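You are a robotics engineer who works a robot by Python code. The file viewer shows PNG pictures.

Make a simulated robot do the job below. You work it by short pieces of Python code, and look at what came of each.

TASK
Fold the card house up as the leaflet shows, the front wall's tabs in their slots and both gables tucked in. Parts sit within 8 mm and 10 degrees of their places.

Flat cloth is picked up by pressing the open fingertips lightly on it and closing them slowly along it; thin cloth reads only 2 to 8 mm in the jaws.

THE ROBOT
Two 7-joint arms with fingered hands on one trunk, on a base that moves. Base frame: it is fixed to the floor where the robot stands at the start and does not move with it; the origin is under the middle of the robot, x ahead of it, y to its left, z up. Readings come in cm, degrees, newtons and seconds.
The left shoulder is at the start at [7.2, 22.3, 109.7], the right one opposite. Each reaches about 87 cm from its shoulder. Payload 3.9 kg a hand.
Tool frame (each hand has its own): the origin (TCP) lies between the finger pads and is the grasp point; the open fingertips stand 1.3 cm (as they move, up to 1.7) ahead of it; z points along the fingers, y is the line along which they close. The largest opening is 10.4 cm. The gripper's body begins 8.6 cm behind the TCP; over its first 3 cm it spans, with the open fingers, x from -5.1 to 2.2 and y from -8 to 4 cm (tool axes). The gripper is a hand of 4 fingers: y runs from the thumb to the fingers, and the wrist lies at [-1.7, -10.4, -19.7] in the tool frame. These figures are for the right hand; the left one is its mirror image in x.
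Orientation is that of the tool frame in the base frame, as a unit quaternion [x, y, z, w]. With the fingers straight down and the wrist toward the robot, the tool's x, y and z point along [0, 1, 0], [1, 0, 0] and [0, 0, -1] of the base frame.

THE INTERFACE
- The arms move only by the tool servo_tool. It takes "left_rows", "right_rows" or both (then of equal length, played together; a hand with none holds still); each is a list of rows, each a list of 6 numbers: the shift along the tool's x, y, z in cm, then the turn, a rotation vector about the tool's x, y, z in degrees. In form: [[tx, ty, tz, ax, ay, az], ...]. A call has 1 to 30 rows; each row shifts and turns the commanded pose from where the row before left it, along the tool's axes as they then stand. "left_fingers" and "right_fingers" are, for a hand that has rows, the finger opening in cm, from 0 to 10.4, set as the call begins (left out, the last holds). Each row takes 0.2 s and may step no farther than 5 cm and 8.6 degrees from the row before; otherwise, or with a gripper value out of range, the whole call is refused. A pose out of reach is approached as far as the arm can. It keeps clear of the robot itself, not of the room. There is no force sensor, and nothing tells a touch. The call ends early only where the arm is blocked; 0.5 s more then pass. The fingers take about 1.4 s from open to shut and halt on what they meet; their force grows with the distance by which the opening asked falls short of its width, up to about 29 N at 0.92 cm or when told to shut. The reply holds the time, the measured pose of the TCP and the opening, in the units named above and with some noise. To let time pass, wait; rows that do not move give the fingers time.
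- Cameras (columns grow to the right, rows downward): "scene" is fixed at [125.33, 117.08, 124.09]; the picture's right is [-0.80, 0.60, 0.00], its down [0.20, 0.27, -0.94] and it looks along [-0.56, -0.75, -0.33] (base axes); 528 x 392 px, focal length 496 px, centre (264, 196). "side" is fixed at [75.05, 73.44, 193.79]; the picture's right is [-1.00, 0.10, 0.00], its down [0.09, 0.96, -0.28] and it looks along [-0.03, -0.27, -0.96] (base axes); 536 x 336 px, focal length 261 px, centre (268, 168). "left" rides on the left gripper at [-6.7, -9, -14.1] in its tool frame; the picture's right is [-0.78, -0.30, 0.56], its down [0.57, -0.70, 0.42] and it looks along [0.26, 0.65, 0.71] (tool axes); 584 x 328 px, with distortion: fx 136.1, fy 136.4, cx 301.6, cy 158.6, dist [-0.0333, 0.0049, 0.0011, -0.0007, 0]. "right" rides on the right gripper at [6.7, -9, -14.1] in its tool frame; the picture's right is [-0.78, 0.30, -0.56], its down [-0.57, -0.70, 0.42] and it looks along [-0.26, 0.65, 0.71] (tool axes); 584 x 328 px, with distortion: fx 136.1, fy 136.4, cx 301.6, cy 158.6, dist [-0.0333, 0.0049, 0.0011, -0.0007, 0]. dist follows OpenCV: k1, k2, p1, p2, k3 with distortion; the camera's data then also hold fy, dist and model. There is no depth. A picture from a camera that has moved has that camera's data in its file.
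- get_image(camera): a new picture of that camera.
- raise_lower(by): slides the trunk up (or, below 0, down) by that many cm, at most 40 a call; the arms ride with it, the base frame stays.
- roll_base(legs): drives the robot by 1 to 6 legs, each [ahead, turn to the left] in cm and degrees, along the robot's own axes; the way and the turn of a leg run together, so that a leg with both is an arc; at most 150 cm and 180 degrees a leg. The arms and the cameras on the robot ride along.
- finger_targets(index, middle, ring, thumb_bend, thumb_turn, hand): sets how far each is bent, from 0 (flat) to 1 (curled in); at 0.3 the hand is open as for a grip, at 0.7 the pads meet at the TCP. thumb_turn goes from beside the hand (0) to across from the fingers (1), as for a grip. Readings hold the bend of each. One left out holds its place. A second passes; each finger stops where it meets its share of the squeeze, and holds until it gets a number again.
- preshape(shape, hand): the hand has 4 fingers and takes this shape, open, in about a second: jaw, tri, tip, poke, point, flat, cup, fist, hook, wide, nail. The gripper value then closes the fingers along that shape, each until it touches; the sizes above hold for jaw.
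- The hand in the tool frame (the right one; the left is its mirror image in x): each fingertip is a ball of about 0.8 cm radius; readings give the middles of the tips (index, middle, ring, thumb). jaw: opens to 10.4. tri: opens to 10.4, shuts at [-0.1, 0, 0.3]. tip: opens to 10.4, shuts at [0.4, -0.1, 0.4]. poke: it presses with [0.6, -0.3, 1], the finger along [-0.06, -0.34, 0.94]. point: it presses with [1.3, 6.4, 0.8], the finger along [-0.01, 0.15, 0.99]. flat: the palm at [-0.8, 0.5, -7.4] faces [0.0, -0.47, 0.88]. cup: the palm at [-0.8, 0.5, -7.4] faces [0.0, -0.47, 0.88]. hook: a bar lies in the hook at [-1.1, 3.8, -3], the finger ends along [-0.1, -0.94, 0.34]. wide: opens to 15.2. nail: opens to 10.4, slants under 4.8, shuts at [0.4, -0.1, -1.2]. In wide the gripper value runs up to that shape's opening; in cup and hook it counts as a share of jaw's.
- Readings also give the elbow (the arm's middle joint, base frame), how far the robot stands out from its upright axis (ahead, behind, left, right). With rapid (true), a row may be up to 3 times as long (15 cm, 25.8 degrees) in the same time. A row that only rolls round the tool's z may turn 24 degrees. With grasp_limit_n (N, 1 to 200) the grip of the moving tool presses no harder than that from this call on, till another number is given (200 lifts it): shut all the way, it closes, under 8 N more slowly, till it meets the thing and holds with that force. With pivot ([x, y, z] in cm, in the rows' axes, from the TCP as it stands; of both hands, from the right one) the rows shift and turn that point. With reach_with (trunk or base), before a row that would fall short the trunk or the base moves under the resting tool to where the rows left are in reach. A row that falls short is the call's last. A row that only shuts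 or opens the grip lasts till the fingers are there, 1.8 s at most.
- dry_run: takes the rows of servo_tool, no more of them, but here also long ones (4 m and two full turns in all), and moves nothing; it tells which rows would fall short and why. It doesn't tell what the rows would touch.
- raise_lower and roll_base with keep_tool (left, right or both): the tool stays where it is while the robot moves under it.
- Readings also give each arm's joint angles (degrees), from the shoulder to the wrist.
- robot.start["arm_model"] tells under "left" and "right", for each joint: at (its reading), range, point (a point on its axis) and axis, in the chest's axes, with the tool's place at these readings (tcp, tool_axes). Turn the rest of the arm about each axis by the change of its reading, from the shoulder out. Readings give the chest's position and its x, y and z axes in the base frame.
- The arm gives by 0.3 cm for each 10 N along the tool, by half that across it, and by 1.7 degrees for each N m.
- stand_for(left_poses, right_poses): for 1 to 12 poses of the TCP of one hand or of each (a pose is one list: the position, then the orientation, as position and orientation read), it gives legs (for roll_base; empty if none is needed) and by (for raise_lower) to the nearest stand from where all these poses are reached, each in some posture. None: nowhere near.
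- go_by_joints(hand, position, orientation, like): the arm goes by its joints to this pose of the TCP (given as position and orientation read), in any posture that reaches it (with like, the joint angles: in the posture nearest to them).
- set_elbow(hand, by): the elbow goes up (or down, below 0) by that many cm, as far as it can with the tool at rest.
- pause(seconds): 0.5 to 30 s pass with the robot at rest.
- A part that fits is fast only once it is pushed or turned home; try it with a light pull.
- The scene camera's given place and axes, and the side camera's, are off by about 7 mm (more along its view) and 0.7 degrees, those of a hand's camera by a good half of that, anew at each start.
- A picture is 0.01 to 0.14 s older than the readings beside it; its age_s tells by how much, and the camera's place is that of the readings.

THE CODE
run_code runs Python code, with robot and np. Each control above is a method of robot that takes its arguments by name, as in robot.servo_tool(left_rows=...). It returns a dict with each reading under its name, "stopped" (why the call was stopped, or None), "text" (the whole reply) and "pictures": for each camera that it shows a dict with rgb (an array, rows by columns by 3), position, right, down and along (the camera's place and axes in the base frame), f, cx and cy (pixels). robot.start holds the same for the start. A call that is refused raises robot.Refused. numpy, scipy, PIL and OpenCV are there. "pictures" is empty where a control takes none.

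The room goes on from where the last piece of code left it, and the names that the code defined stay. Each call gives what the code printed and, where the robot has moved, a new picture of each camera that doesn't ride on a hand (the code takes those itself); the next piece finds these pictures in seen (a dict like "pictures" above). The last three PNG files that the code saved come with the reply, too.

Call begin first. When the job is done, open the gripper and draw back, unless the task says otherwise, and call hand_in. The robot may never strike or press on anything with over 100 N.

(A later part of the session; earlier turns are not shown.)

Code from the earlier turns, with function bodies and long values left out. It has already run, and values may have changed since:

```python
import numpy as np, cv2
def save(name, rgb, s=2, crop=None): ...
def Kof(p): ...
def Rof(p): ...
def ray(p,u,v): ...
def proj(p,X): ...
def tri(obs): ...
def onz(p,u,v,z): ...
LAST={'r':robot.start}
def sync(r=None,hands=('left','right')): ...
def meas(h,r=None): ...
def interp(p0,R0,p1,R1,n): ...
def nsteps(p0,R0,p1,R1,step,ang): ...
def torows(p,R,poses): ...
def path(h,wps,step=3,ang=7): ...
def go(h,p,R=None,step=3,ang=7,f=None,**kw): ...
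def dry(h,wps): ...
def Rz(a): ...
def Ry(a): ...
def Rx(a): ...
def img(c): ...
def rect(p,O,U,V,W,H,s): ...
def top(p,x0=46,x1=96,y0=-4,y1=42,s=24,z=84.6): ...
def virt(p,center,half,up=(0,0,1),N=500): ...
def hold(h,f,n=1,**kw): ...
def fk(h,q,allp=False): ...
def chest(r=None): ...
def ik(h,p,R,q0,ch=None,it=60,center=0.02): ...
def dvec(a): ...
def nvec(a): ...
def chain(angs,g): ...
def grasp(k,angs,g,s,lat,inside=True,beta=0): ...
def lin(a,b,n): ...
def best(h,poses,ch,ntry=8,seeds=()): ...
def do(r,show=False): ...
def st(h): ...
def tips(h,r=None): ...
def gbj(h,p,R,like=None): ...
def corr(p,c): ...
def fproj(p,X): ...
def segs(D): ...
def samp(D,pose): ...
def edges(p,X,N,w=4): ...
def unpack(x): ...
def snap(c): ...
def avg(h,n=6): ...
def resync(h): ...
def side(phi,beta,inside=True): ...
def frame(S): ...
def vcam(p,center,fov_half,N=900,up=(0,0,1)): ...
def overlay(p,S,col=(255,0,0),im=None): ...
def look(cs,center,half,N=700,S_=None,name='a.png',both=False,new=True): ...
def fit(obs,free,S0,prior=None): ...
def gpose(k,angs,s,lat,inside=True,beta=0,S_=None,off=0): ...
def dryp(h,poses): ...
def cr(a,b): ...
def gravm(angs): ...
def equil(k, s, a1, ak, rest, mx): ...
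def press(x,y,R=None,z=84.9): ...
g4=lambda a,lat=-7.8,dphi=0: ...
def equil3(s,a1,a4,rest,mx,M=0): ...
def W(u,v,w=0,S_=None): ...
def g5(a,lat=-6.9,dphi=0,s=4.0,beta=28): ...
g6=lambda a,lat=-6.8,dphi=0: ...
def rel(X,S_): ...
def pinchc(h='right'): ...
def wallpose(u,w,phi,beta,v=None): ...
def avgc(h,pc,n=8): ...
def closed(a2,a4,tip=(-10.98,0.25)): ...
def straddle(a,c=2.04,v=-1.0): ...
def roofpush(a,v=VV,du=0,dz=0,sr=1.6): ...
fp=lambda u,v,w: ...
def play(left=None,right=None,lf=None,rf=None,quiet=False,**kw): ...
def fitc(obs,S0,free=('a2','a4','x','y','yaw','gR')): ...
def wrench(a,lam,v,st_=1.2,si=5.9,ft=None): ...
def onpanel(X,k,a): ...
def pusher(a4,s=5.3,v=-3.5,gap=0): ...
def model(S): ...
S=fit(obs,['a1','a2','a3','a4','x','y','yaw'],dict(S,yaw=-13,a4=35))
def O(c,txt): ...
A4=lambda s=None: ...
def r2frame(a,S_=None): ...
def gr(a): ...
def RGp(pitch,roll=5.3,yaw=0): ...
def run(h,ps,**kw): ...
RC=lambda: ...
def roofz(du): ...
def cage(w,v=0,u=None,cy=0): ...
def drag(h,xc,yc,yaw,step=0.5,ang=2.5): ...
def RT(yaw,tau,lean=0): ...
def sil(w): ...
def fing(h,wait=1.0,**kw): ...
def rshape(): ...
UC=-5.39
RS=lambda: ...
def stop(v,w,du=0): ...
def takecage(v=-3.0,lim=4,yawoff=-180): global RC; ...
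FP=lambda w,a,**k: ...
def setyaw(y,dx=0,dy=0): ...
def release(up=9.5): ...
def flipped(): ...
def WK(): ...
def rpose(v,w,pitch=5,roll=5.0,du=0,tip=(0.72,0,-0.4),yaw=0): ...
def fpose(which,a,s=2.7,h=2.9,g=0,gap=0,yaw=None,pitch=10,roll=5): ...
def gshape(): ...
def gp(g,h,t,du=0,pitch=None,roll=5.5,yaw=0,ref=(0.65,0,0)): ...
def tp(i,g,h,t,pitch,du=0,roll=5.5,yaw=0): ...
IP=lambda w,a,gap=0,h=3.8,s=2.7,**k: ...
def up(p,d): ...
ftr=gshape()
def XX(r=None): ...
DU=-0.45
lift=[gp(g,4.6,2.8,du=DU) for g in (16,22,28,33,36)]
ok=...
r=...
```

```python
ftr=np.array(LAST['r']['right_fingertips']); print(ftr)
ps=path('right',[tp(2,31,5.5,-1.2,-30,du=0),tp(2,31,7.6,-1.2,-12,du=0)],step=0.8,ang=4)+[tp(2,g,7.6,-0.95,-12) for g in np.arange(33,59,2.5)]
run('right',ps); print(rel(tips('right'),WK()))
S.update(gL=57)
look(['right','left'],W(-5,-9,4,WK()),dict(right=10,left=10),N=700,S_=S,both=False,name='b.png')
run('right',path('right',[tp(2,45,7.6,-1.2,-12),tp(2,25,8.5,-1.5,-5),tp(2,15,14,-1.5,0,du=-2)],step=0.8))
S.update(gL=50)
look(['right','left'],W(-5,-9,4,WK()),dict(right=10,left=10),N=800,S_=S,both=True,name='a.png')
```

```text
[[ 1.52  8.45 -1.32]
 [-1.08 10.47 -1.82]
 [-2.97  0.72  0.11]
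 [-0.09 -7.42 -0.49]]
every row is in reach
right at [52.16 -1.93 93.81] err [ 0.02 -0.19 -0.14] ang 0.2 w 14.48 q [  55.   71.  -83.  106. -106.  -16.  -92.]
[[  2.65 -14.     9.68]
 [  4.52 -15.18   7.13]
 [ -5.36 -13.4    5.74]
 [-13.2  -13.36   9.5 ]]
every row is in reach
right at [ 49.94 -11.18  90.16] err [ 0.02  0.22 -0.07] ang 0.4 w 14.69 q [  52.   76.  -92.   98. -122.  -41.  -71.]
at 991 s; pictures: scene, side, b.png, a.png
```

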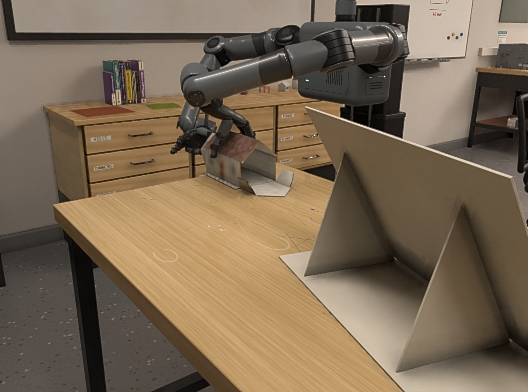

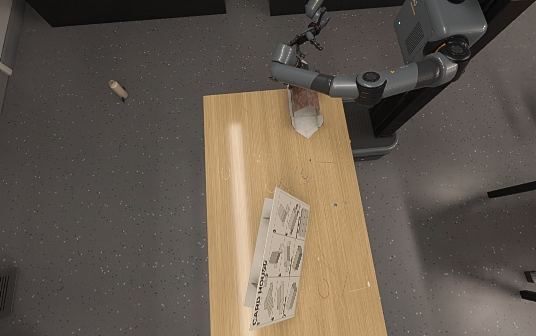

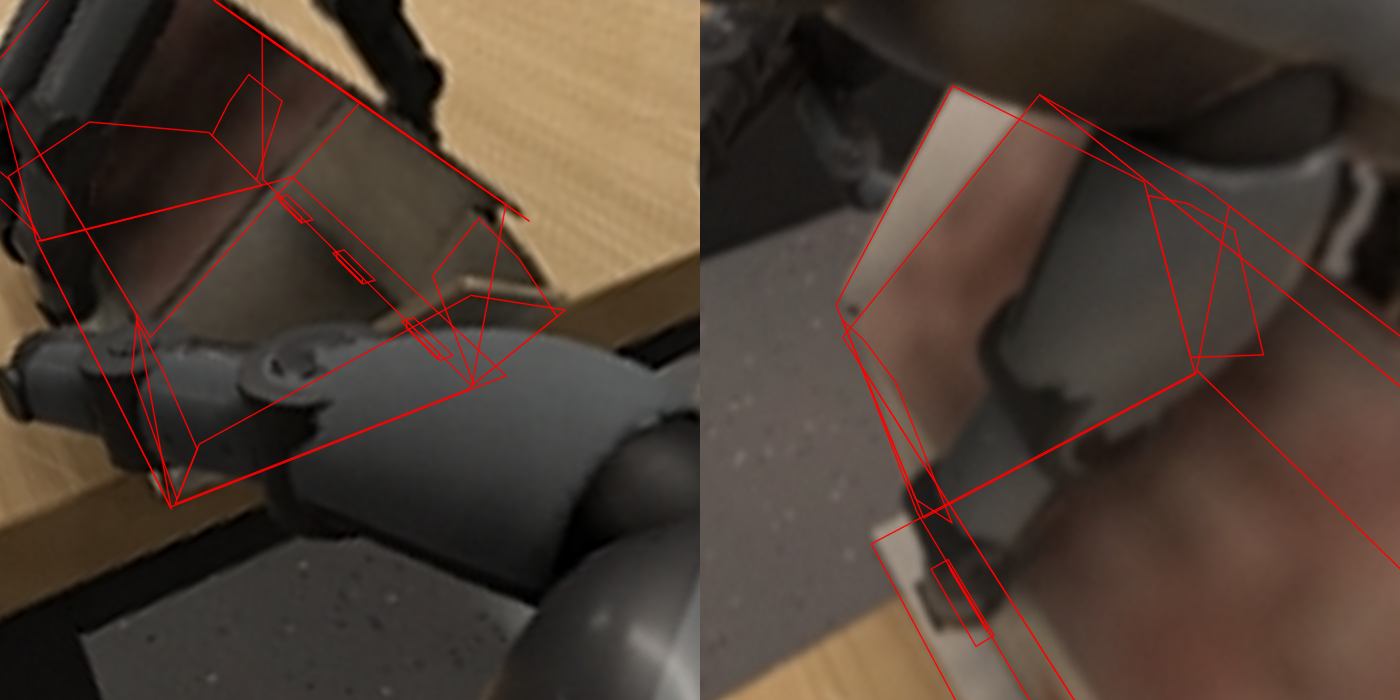

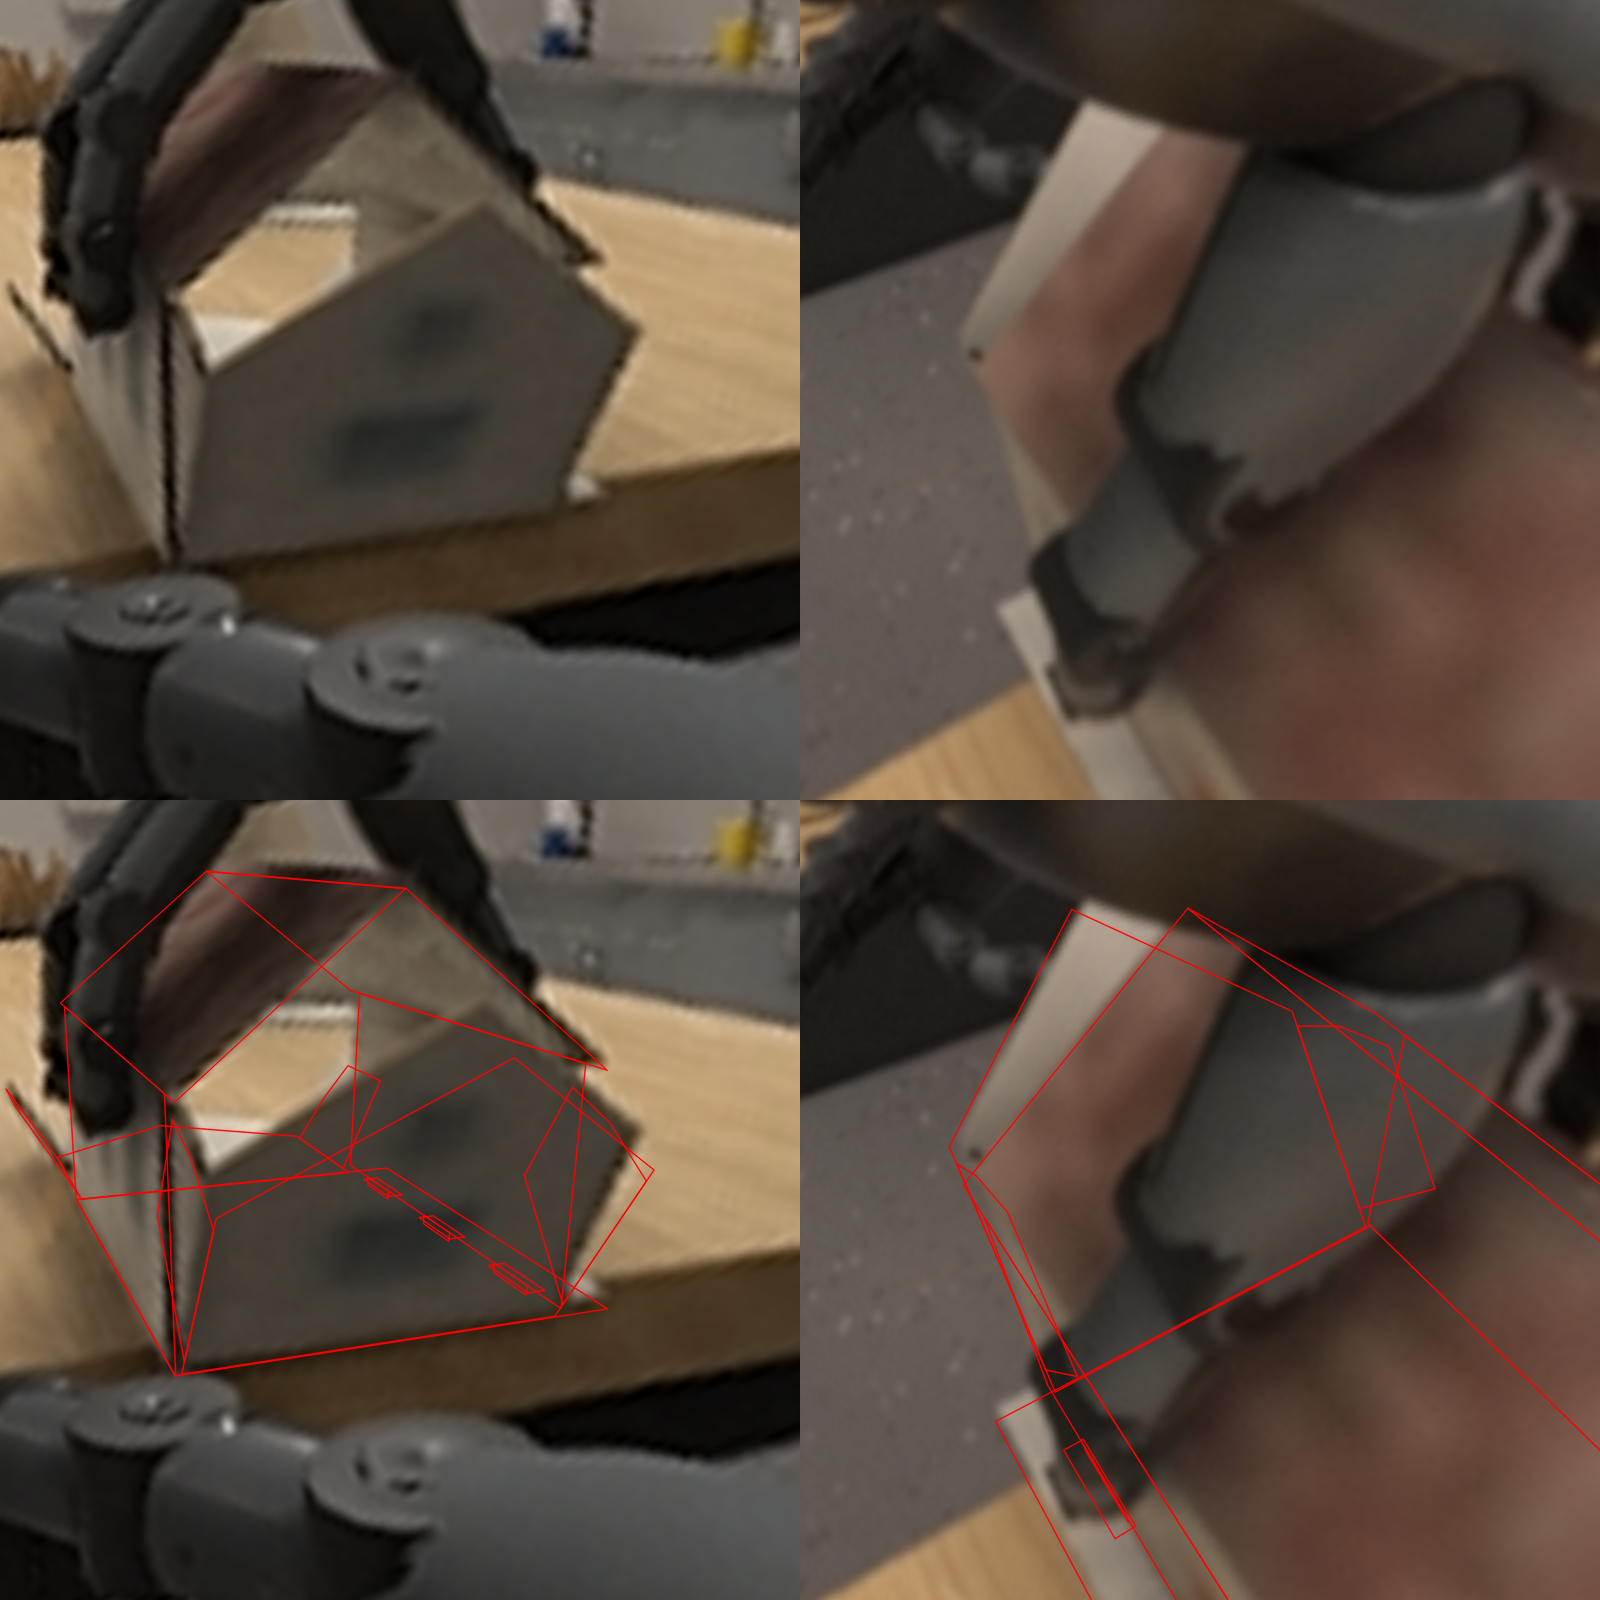

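```python
ftr=fing('right',thumb_bend=0.0,index=0.03); print(ftr)
ps=path('right',[tp(2,35,9,-1.5,0),tp(2,54,7.2,-1.2,0)],step=1.2,ang=4)+[tp(2,g,7.2,-0.95,0) for g in np.arange(56,83,2.5)]
run('right',ps); print(rel(tips('right'),WK()))
S.update(gL=81)
look(['right','left'],W(-5,-9,5,WK()),dict(right=10,left=10),N=800,S_=S,both=True,name='a.png')
```

```text
[[ 1.62  9.32 -2.12]
 [-1.08 10.47 -1.82]
 [-3.03  0.29  0.06]
 [-0.1  -7.85 -0.83]]
every row is in reach
right at [52.52  0.13 94.8 ] err [-0.1  -0.31 -0.24] ang 0.2 w 15.67 q [  54.   65.  -84.  102. -106.  -26.  -87.]
[[  3.96 -12.87  10.52]
 [  4.83 -12.73   7.66]
 [ -5.6  -10.79   6.83]
 [-13.31 -11.69  10.45]]
at 998 s; pictures: scene, side, a.png
```

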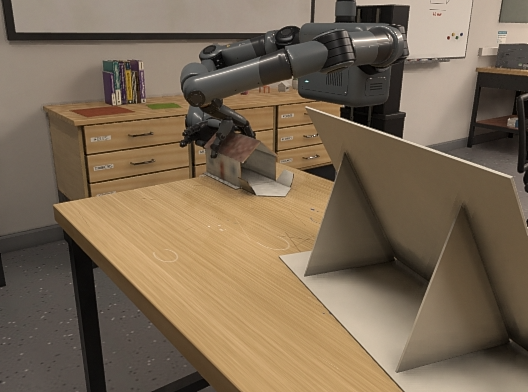

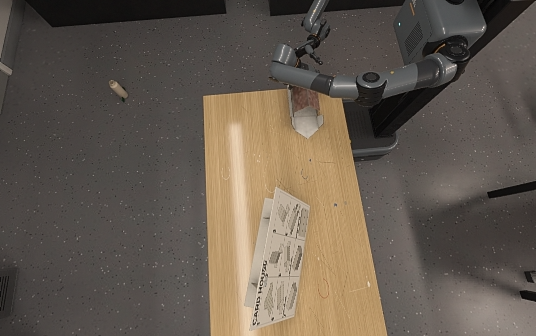

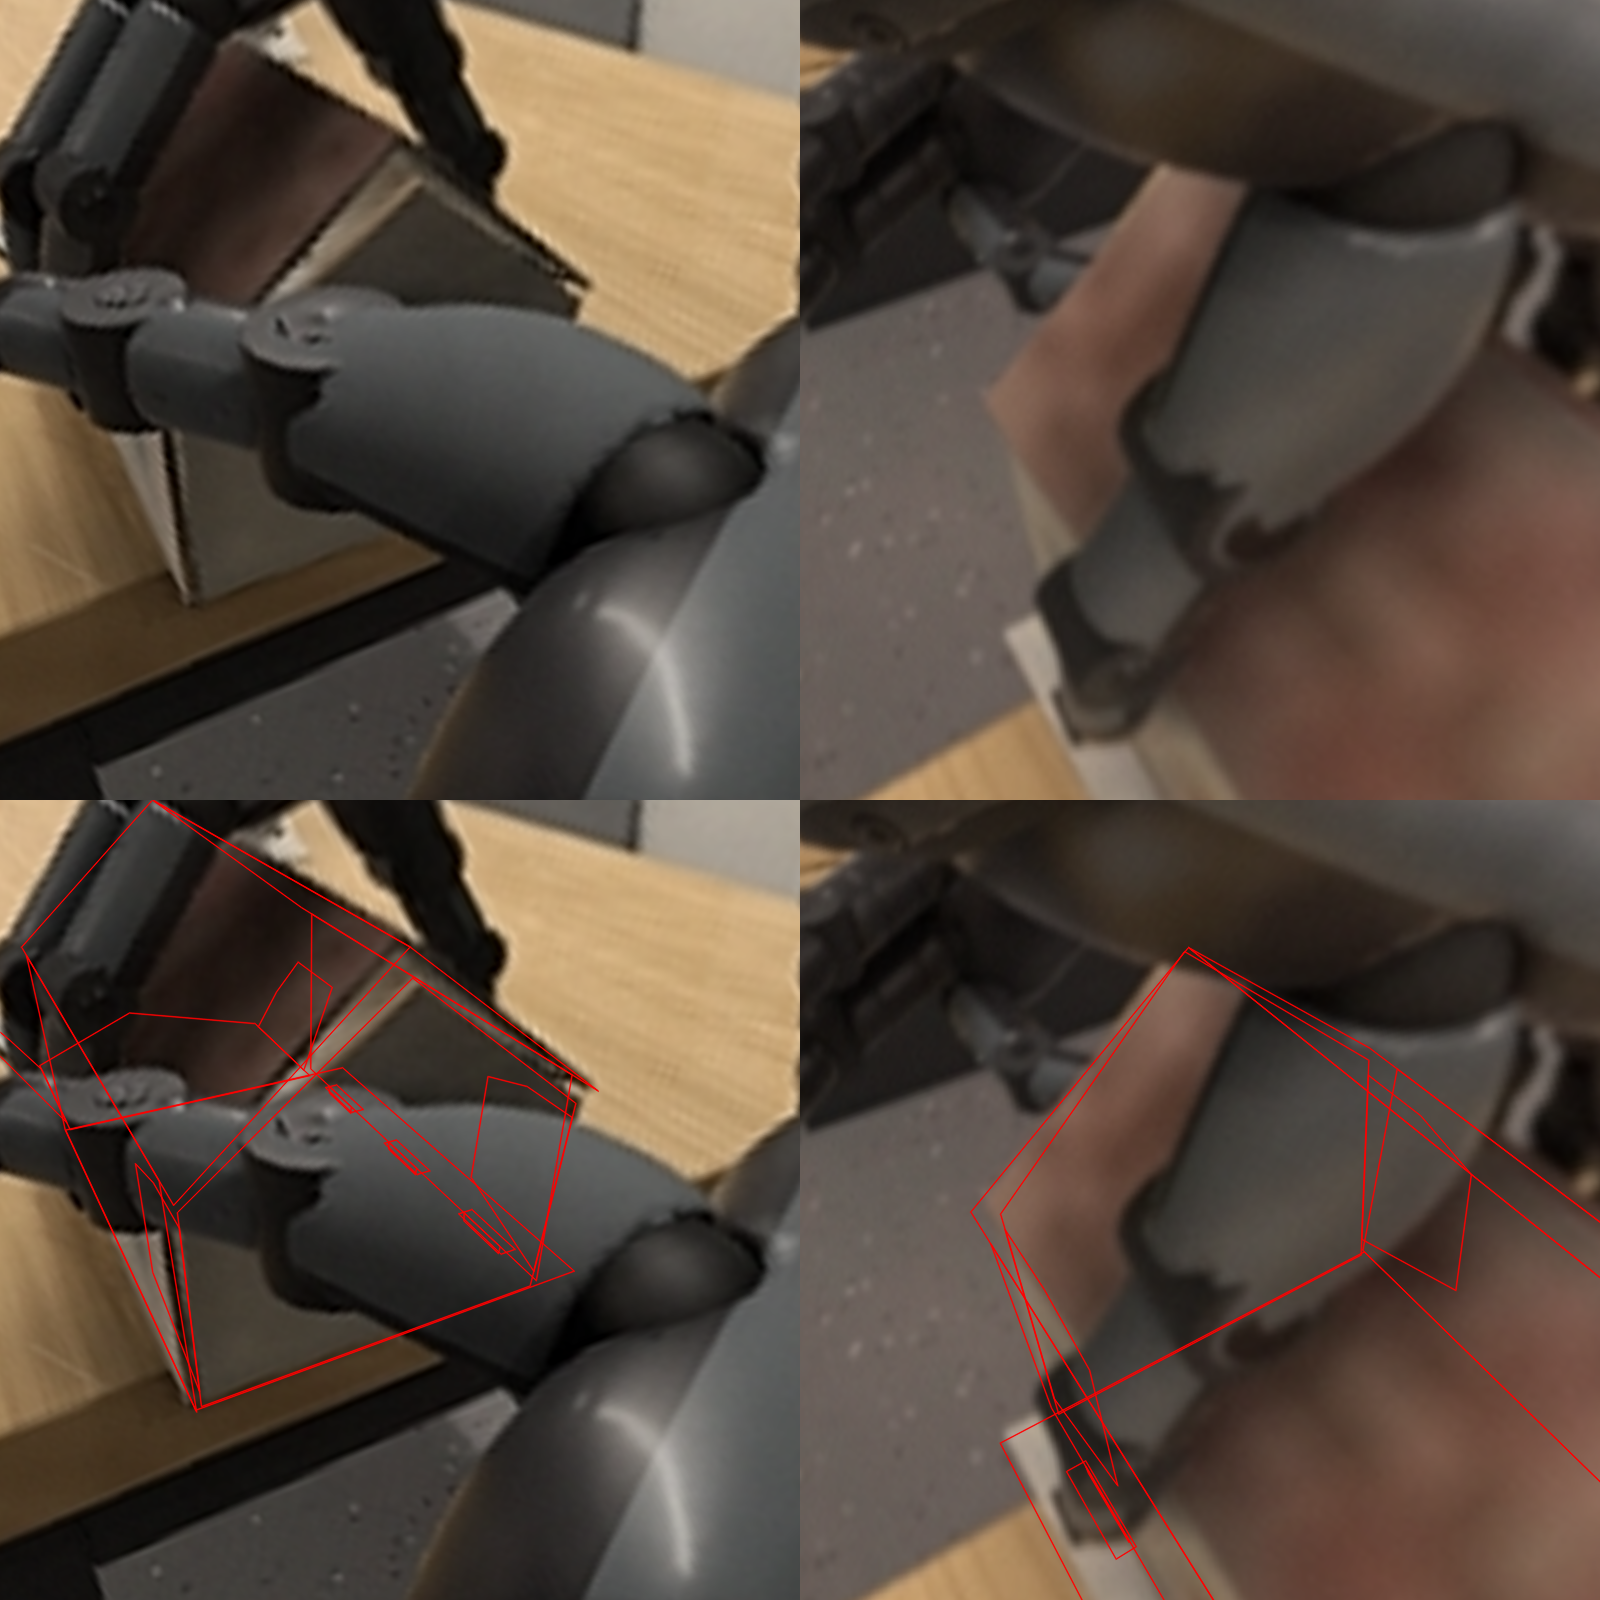

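```python
run('right',[tp(2,g,7.2,-0.95,0) for g in np.arange(83,90.1,1.4)]); print(rel(tips('right'),WK()))
run('right',path('right',[tp(2,75,7.2,-1.5,0),tp(2,45,8,-5,0)],step=0.8))
SV=lambda:rpose(-19,2.0,pitch=0,yaw=-62,du=-3)
run('right',path('right',[rpose(-23,3,pitch=0,yaw=-30,du=-2),SV()],step=2))
print(rel(snap('right')['position'],WK()))
S.update(gL=87)
look(['right','scene'],W(-7,-9,5.5,WK()),dict(right=8,scene=13),N=800,S_=S,both=True,name='a.png')
```

```text
every row is in reach
right at [52.64  1.15 95.14] err [-0.01 -0.4  -0.13] ang 0.3 w 15.67 q [  53.   64.  -83.  102. -104.  -25.  -90.]
[[  4.06 -11.87  10.89]
 [  4.92 -11.73   8.03]
 [ -5.61  -9.88   7.13]
 [-13.21 -10.66  10.77]]
every row is in reach
right at [52.3  -6.71 90.17] err [-0.16 -0.02 -0.03] ang 0.4 w 15.67 q [  53.   69.  -90.   95. -118.  -36.  -74.]
every row is in reach
right at [49.91 -7.61 86.19] err [ 0.15  0.07 -0.12] ang 0.5 w 15.67 q [  17.   40.  -76.  103.  -62.  -82. -154.]
[-24.68 -18.08   8.56]
at 1005 s; pictures: scene, side, a.png
```

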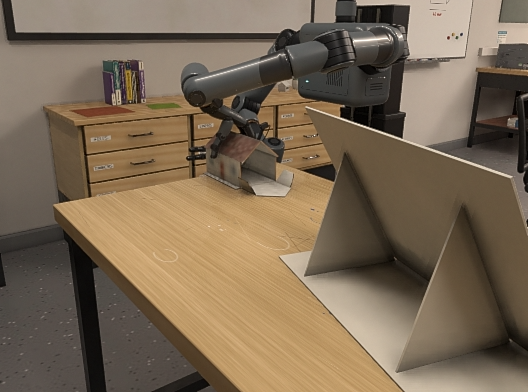

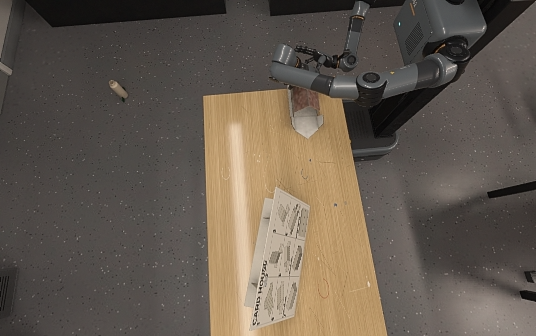

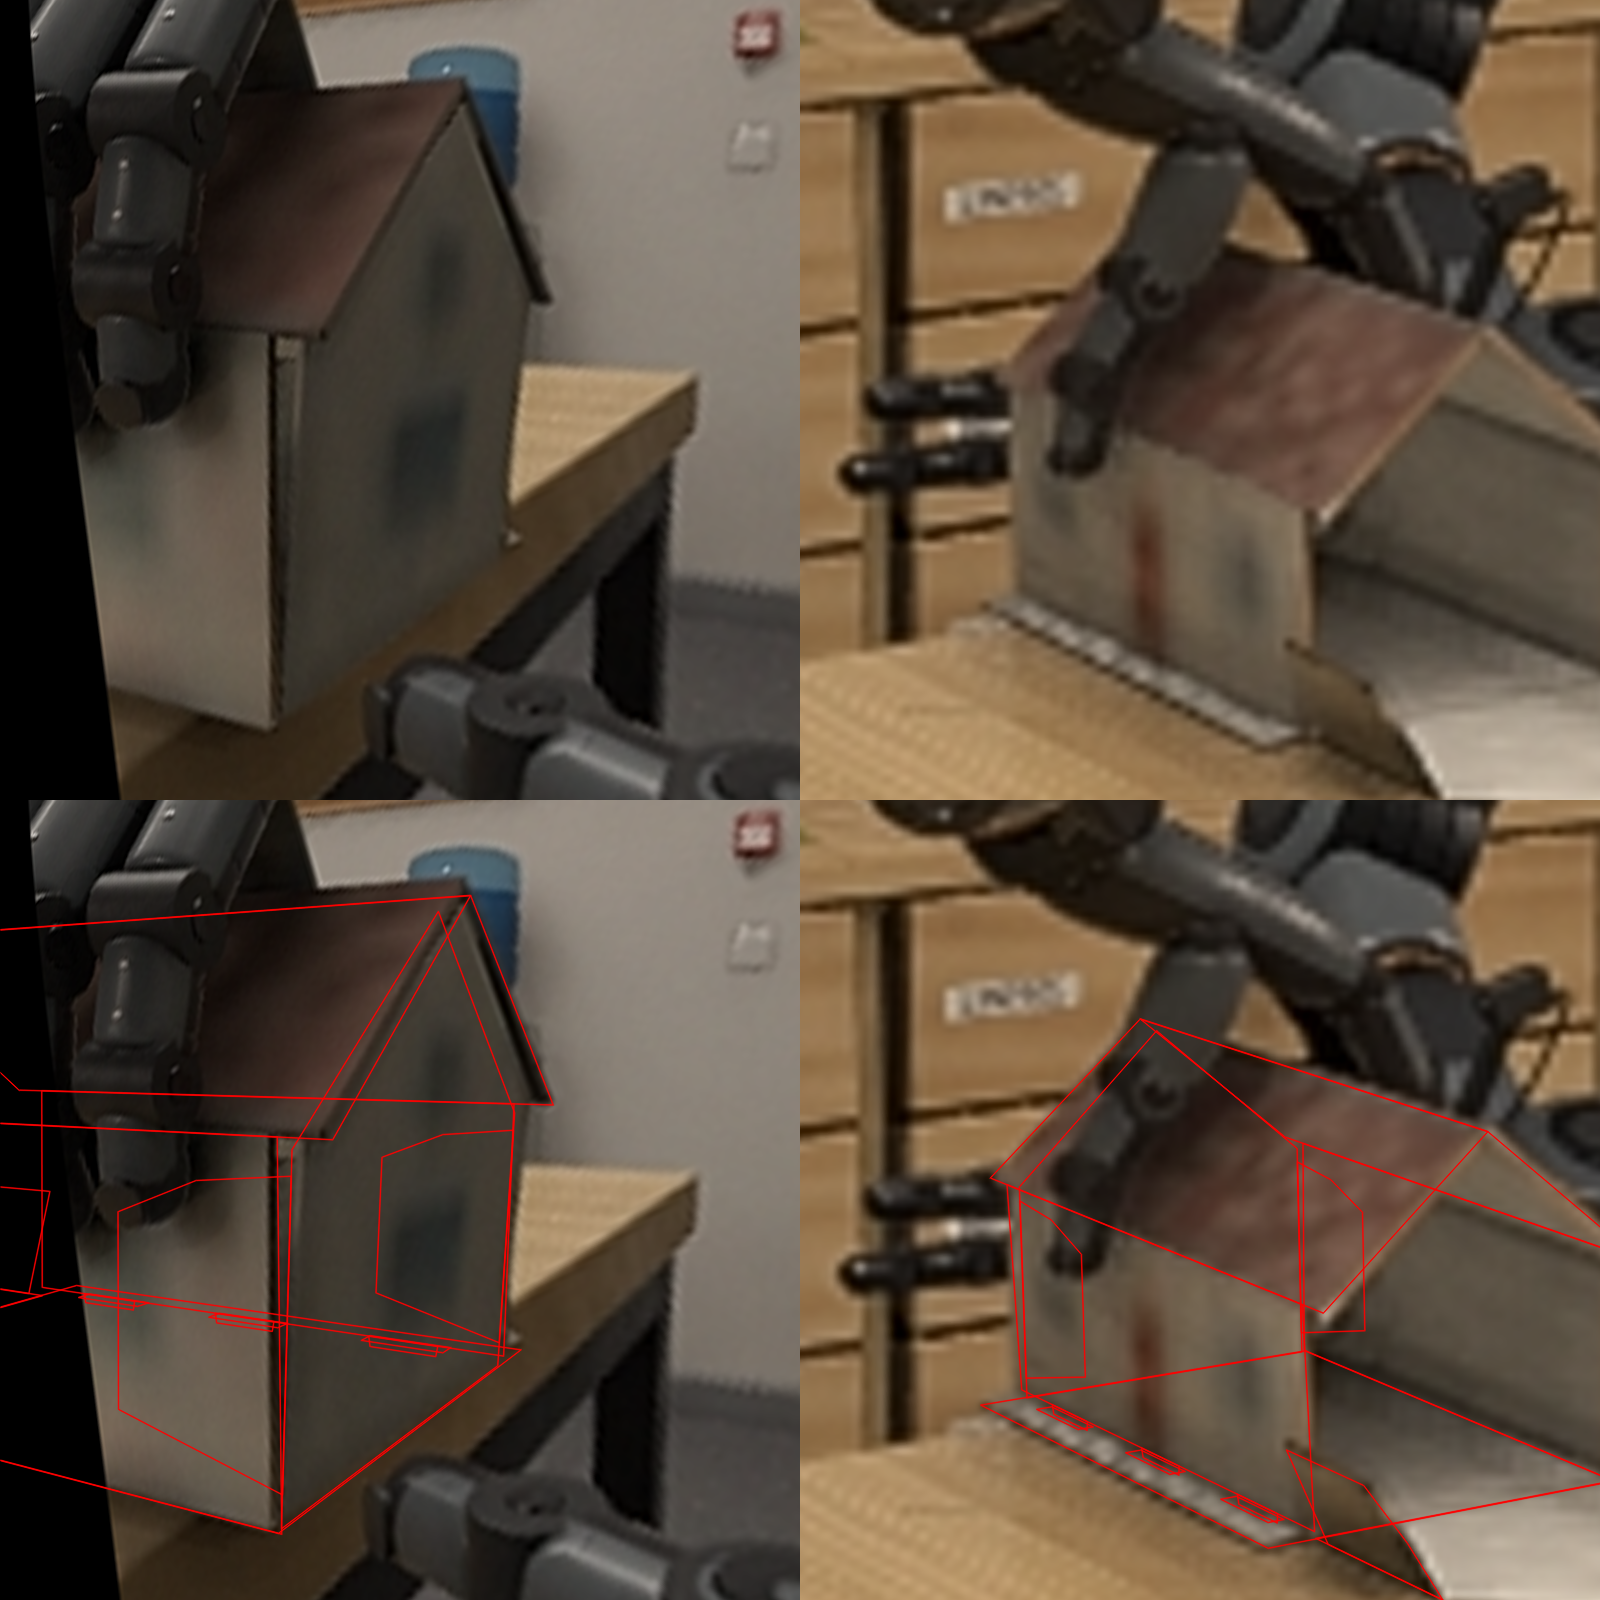

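```python
def pushhome(gc,h=7.2):
    run('right',path('right',[rpose(-23,4,pitch=0,yaw=-30,du=-2),tp(2,45,8,-5,0),tp(2,76,h,-1.3,0)],step=2))
    run('right',[tp(2,g,h,-0.95,0) for g in np.linspace(79,gc,12)]); print('ring',rel(tips('right'),WK())[2]); st('left')
    run('right',path('right',[tp(2,78,h,-1.5,0),tp(2,45,8,-5,0)],step=0.8))
    run('right',path('right',[rpose(-23,3,pitch=0,yaw=-30,du=-2),SV()],step=2))
pushhome(95.5)
S.update(gL=90)
look(['right','scene'],W(-7,-9,5.5,WK()),dict(right=8,scene=13),N=800,S_=S,both=True,name='a.png')
```

```text
every row is in reach
right at [52.49 -0.52 94.72] err [-0.11 -0.02 -0.03] ang 0.4 w 15.67 q [  51.   66.  -82.  101. -111.  -26.  -84.]
every row is in reach
right at [52.65  1.82 95.14] err [-0.01 -0.42 -0.19] ang 0.3 w 15.67 q [  50.   62.  -79.  101. -107.  -23.  -89.]
ring [-5.55 -9.2   7.23]
left [52.37  8.42 90.92] q [84.8, 34.8, -93.9, 55.8, -56.1, 103.3, 34.6] el [37.44, 28.09, 118.43] w 11.37
every row is in reach
right at [52.26 -6.53 90.12] err [-0.2   0.16 -0.08] ang 0.6 w 15.67 q [  52.   69.  -89.   95. -119.  -36.  -74.]
every row is in reach
right at [49.55 -7.67 86.26] err [-0.21  0.01 -0.05] ang 0.6 w 15.67 q [  15.   39.  -74.  102.  -65.  -81. -155.]
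at 1017 s; pictures: scene, side, a.png
```

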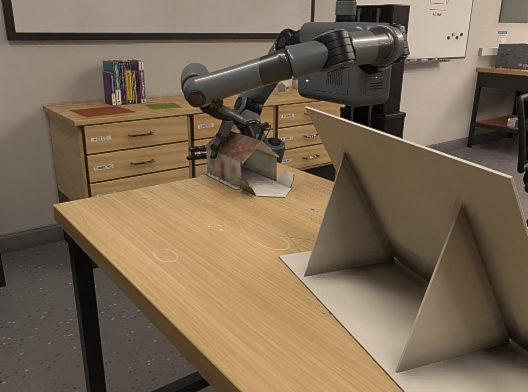

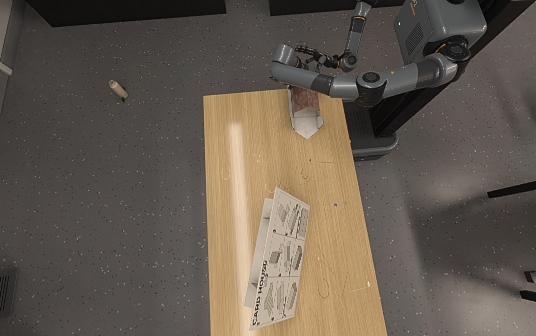

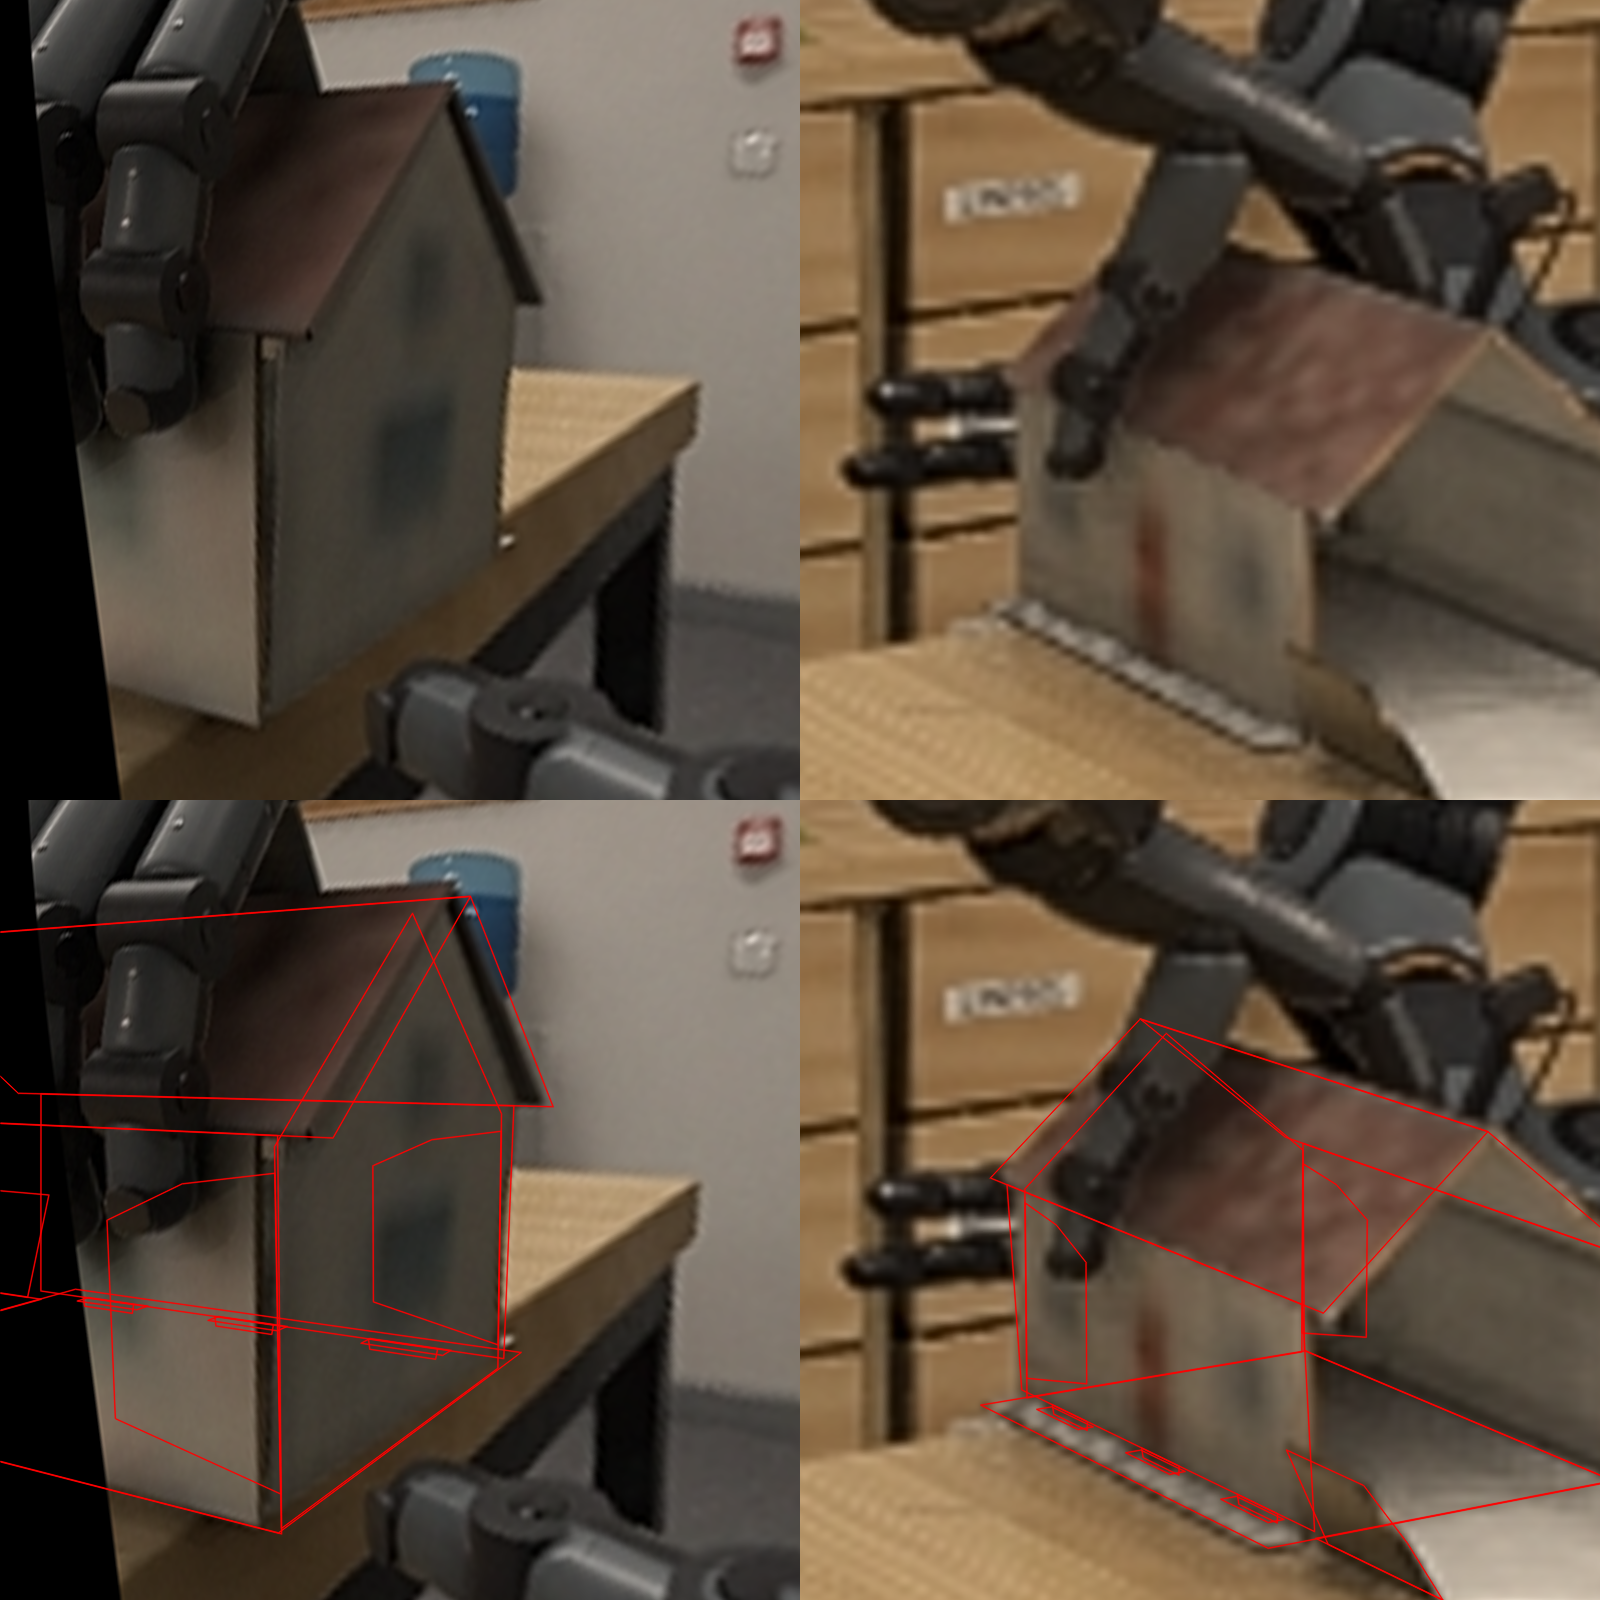

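```python
obs=O('right','r11L 452 88;r10L 311 335;r21L 543 302;bw0L 259 725;bw1L 256 337')+O('scene','r21R 525 518;r11R 690 330;flnR 468 750;r21L 200 372')
S2=fit(obs,['x','y','yaw'],S); S.update(S2)
release(10); resync('left')
run('left',path('left',[((52,20,108),RT(-140,5)),((52,32,108),RT(-92,30))],step=3))
do(robot.preshape(shape='flat',hand='left')); do(robot.pause(seconds=1.5))
ftl=fing('left',index=0.1,middle=0.32,ring=0.15,wait=1.5); print(ftl)
ms=(ftl[0]+ftl[2])/2; d=RT(-90,42)@(ftl[2]-ftl[0]); ya=-90-np.degrees(np.arctan2(d[1],d[0])); print(d,ya)
def bstop(v,w): K=WK(); R=RT(K['yaw']+ya,42); return W(UC,v,w,K)-R@ms,R
run('left',path('left',[bstop(14,16),bstop(12.5,8.4)],step=2)); print(rel(tips('left'),WK()))
S['gL']=85
look(['scene','left'],W(-5.4,9,7,WK()),dict(left=10,scene=13),N=800,S_=S,both=True,name='a.png')
```

```text
{'x': 47.43, 'y': 11.48, 'yaw': 177.88} res [0.15 0.06 0.11 0.14 0.05 0.1  0.09 0.03 0.2 ]
every row is in reach
left at [ 52.43   8.2  100.94] err [ 0.13 -0.1   0.26] ang 0.1 w 13.99 q [ 92.  39. -90.  59. -53. 111.  39.]
every row is in reach
left at [ 52.12  31.88 108.04] err [ 0.12 -0.12  0.04] ang 0.1 w 13.99 q [ 98.  84. -92.  86. -64.  88. 107.]
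[[-1.52  8.58 -1.39]
 [ 1.14  5.72  0.44]
 [ 3.7   8.01 -0.85]
 [-4.09  5.51 -4.67]]
[ 5.22  0.78 -0.02] -98.55140810612345
every row is in reach
left at [53.55 30.9  98.16] err [0.07 0.13 0.01] ang 0.4 w 3.7 q [ 93.  76. -97.  90. -78.  79. 109.]
[[ -7.96  12.65   8.4 ]
 [ -4.84  15.57   8.95]
 [ -2.68  12.66   8.36]
 [-10.55  12.95  12.86]]
at 1033 s; pictures: scene, side, a.png
```

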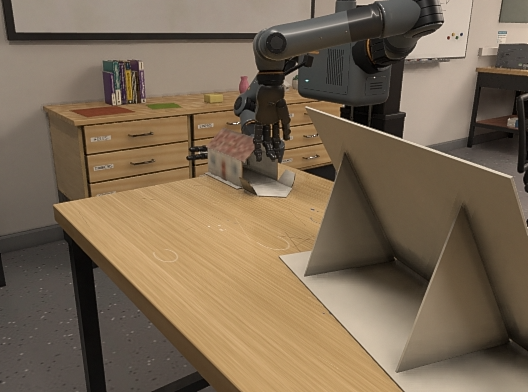

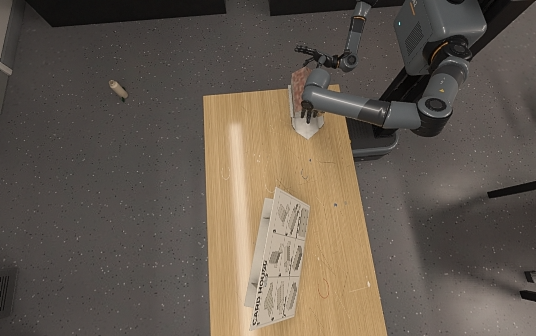

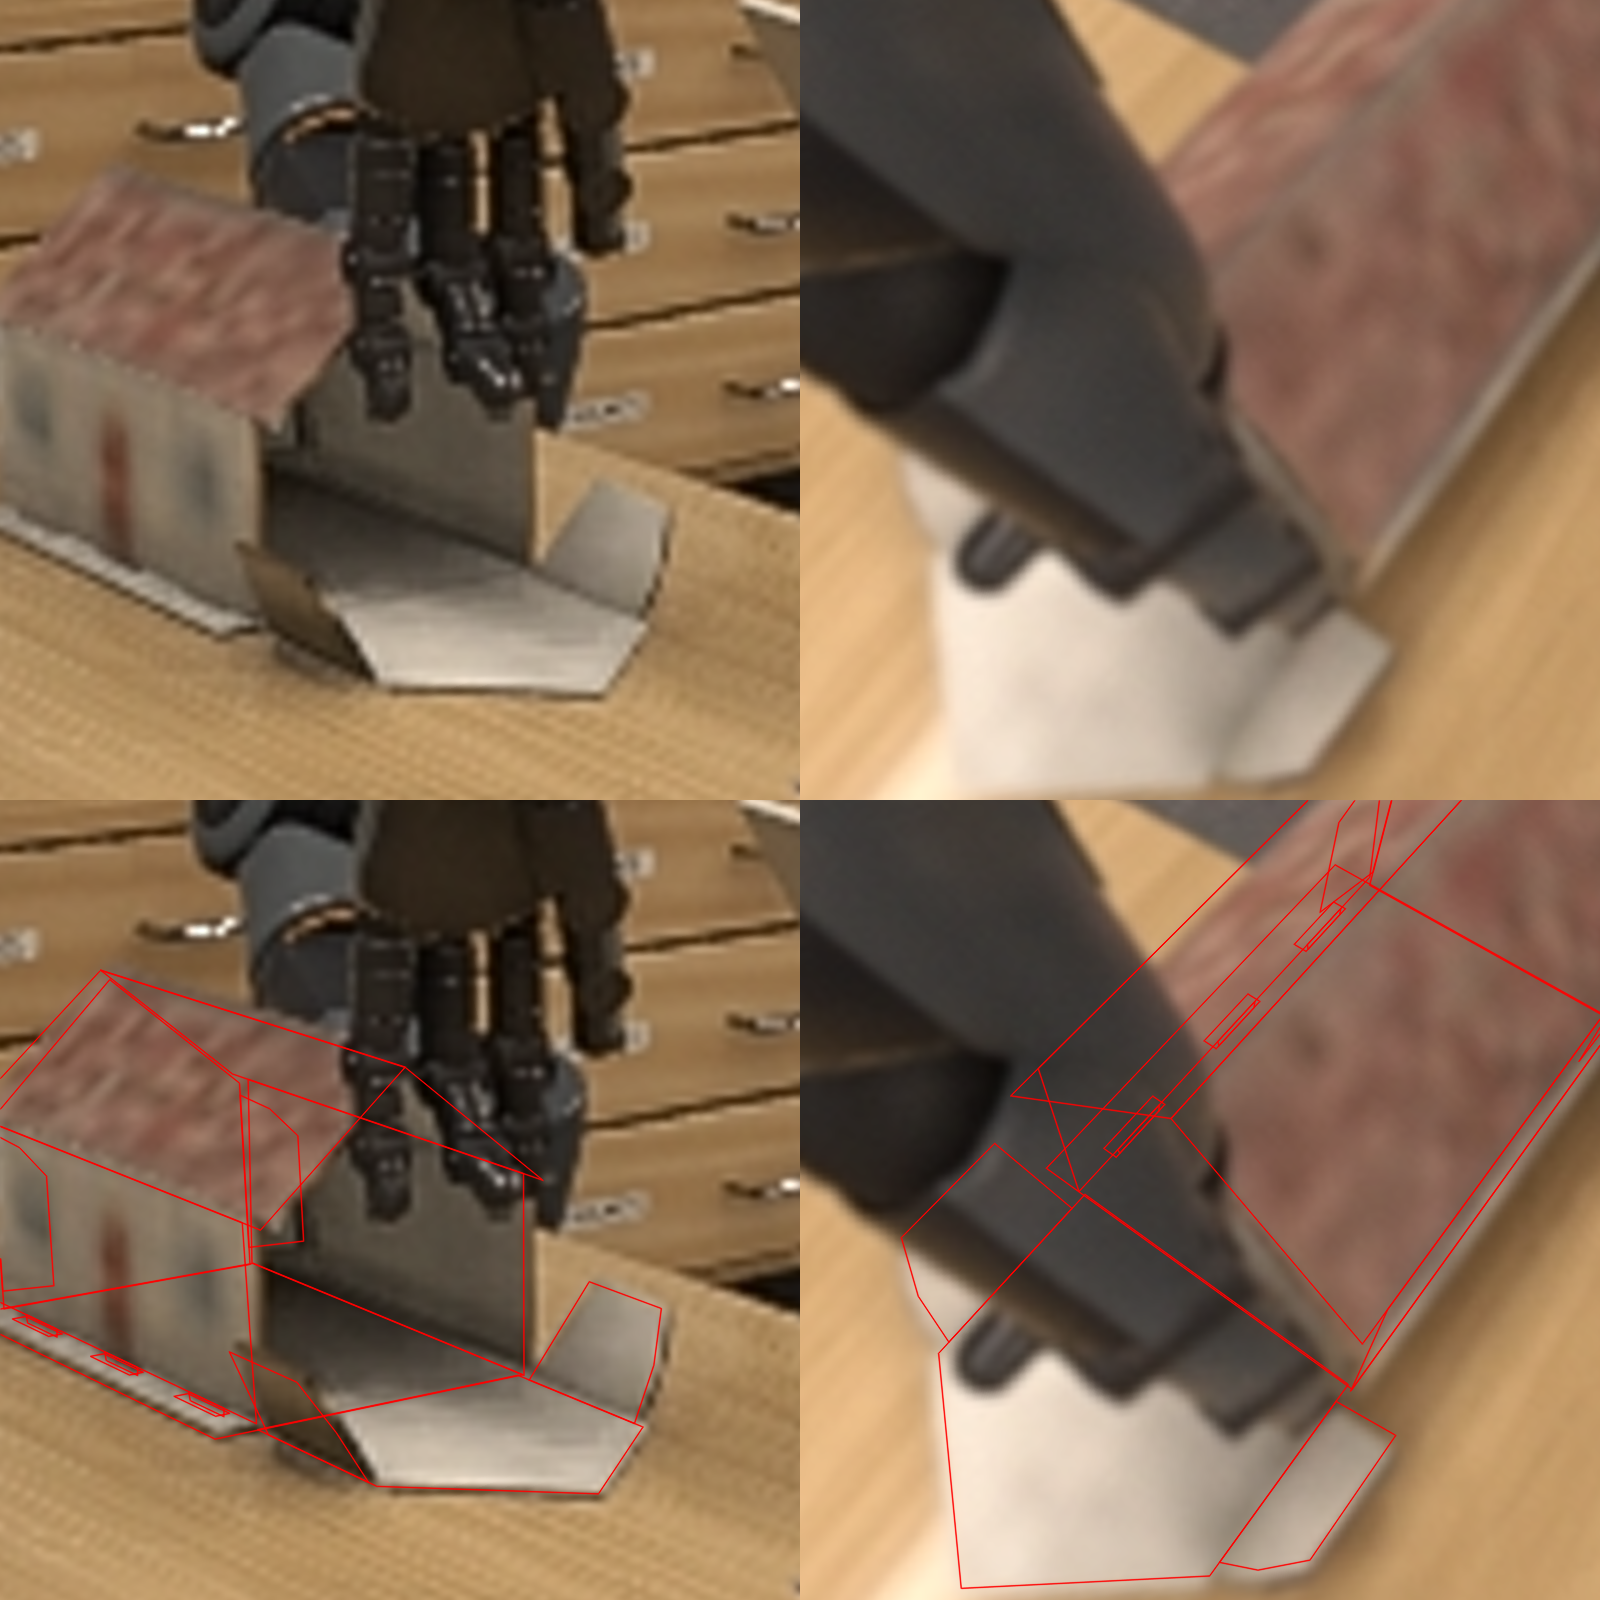

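```python
S['x']-=0.42
look(['right','scene'],W(-7,-9,5.5,WK()),dict(right=8,scene=13),N=800,S_=S,both=True,name='a.png')
```

```text
at 1033 s; pictures: a.png
```

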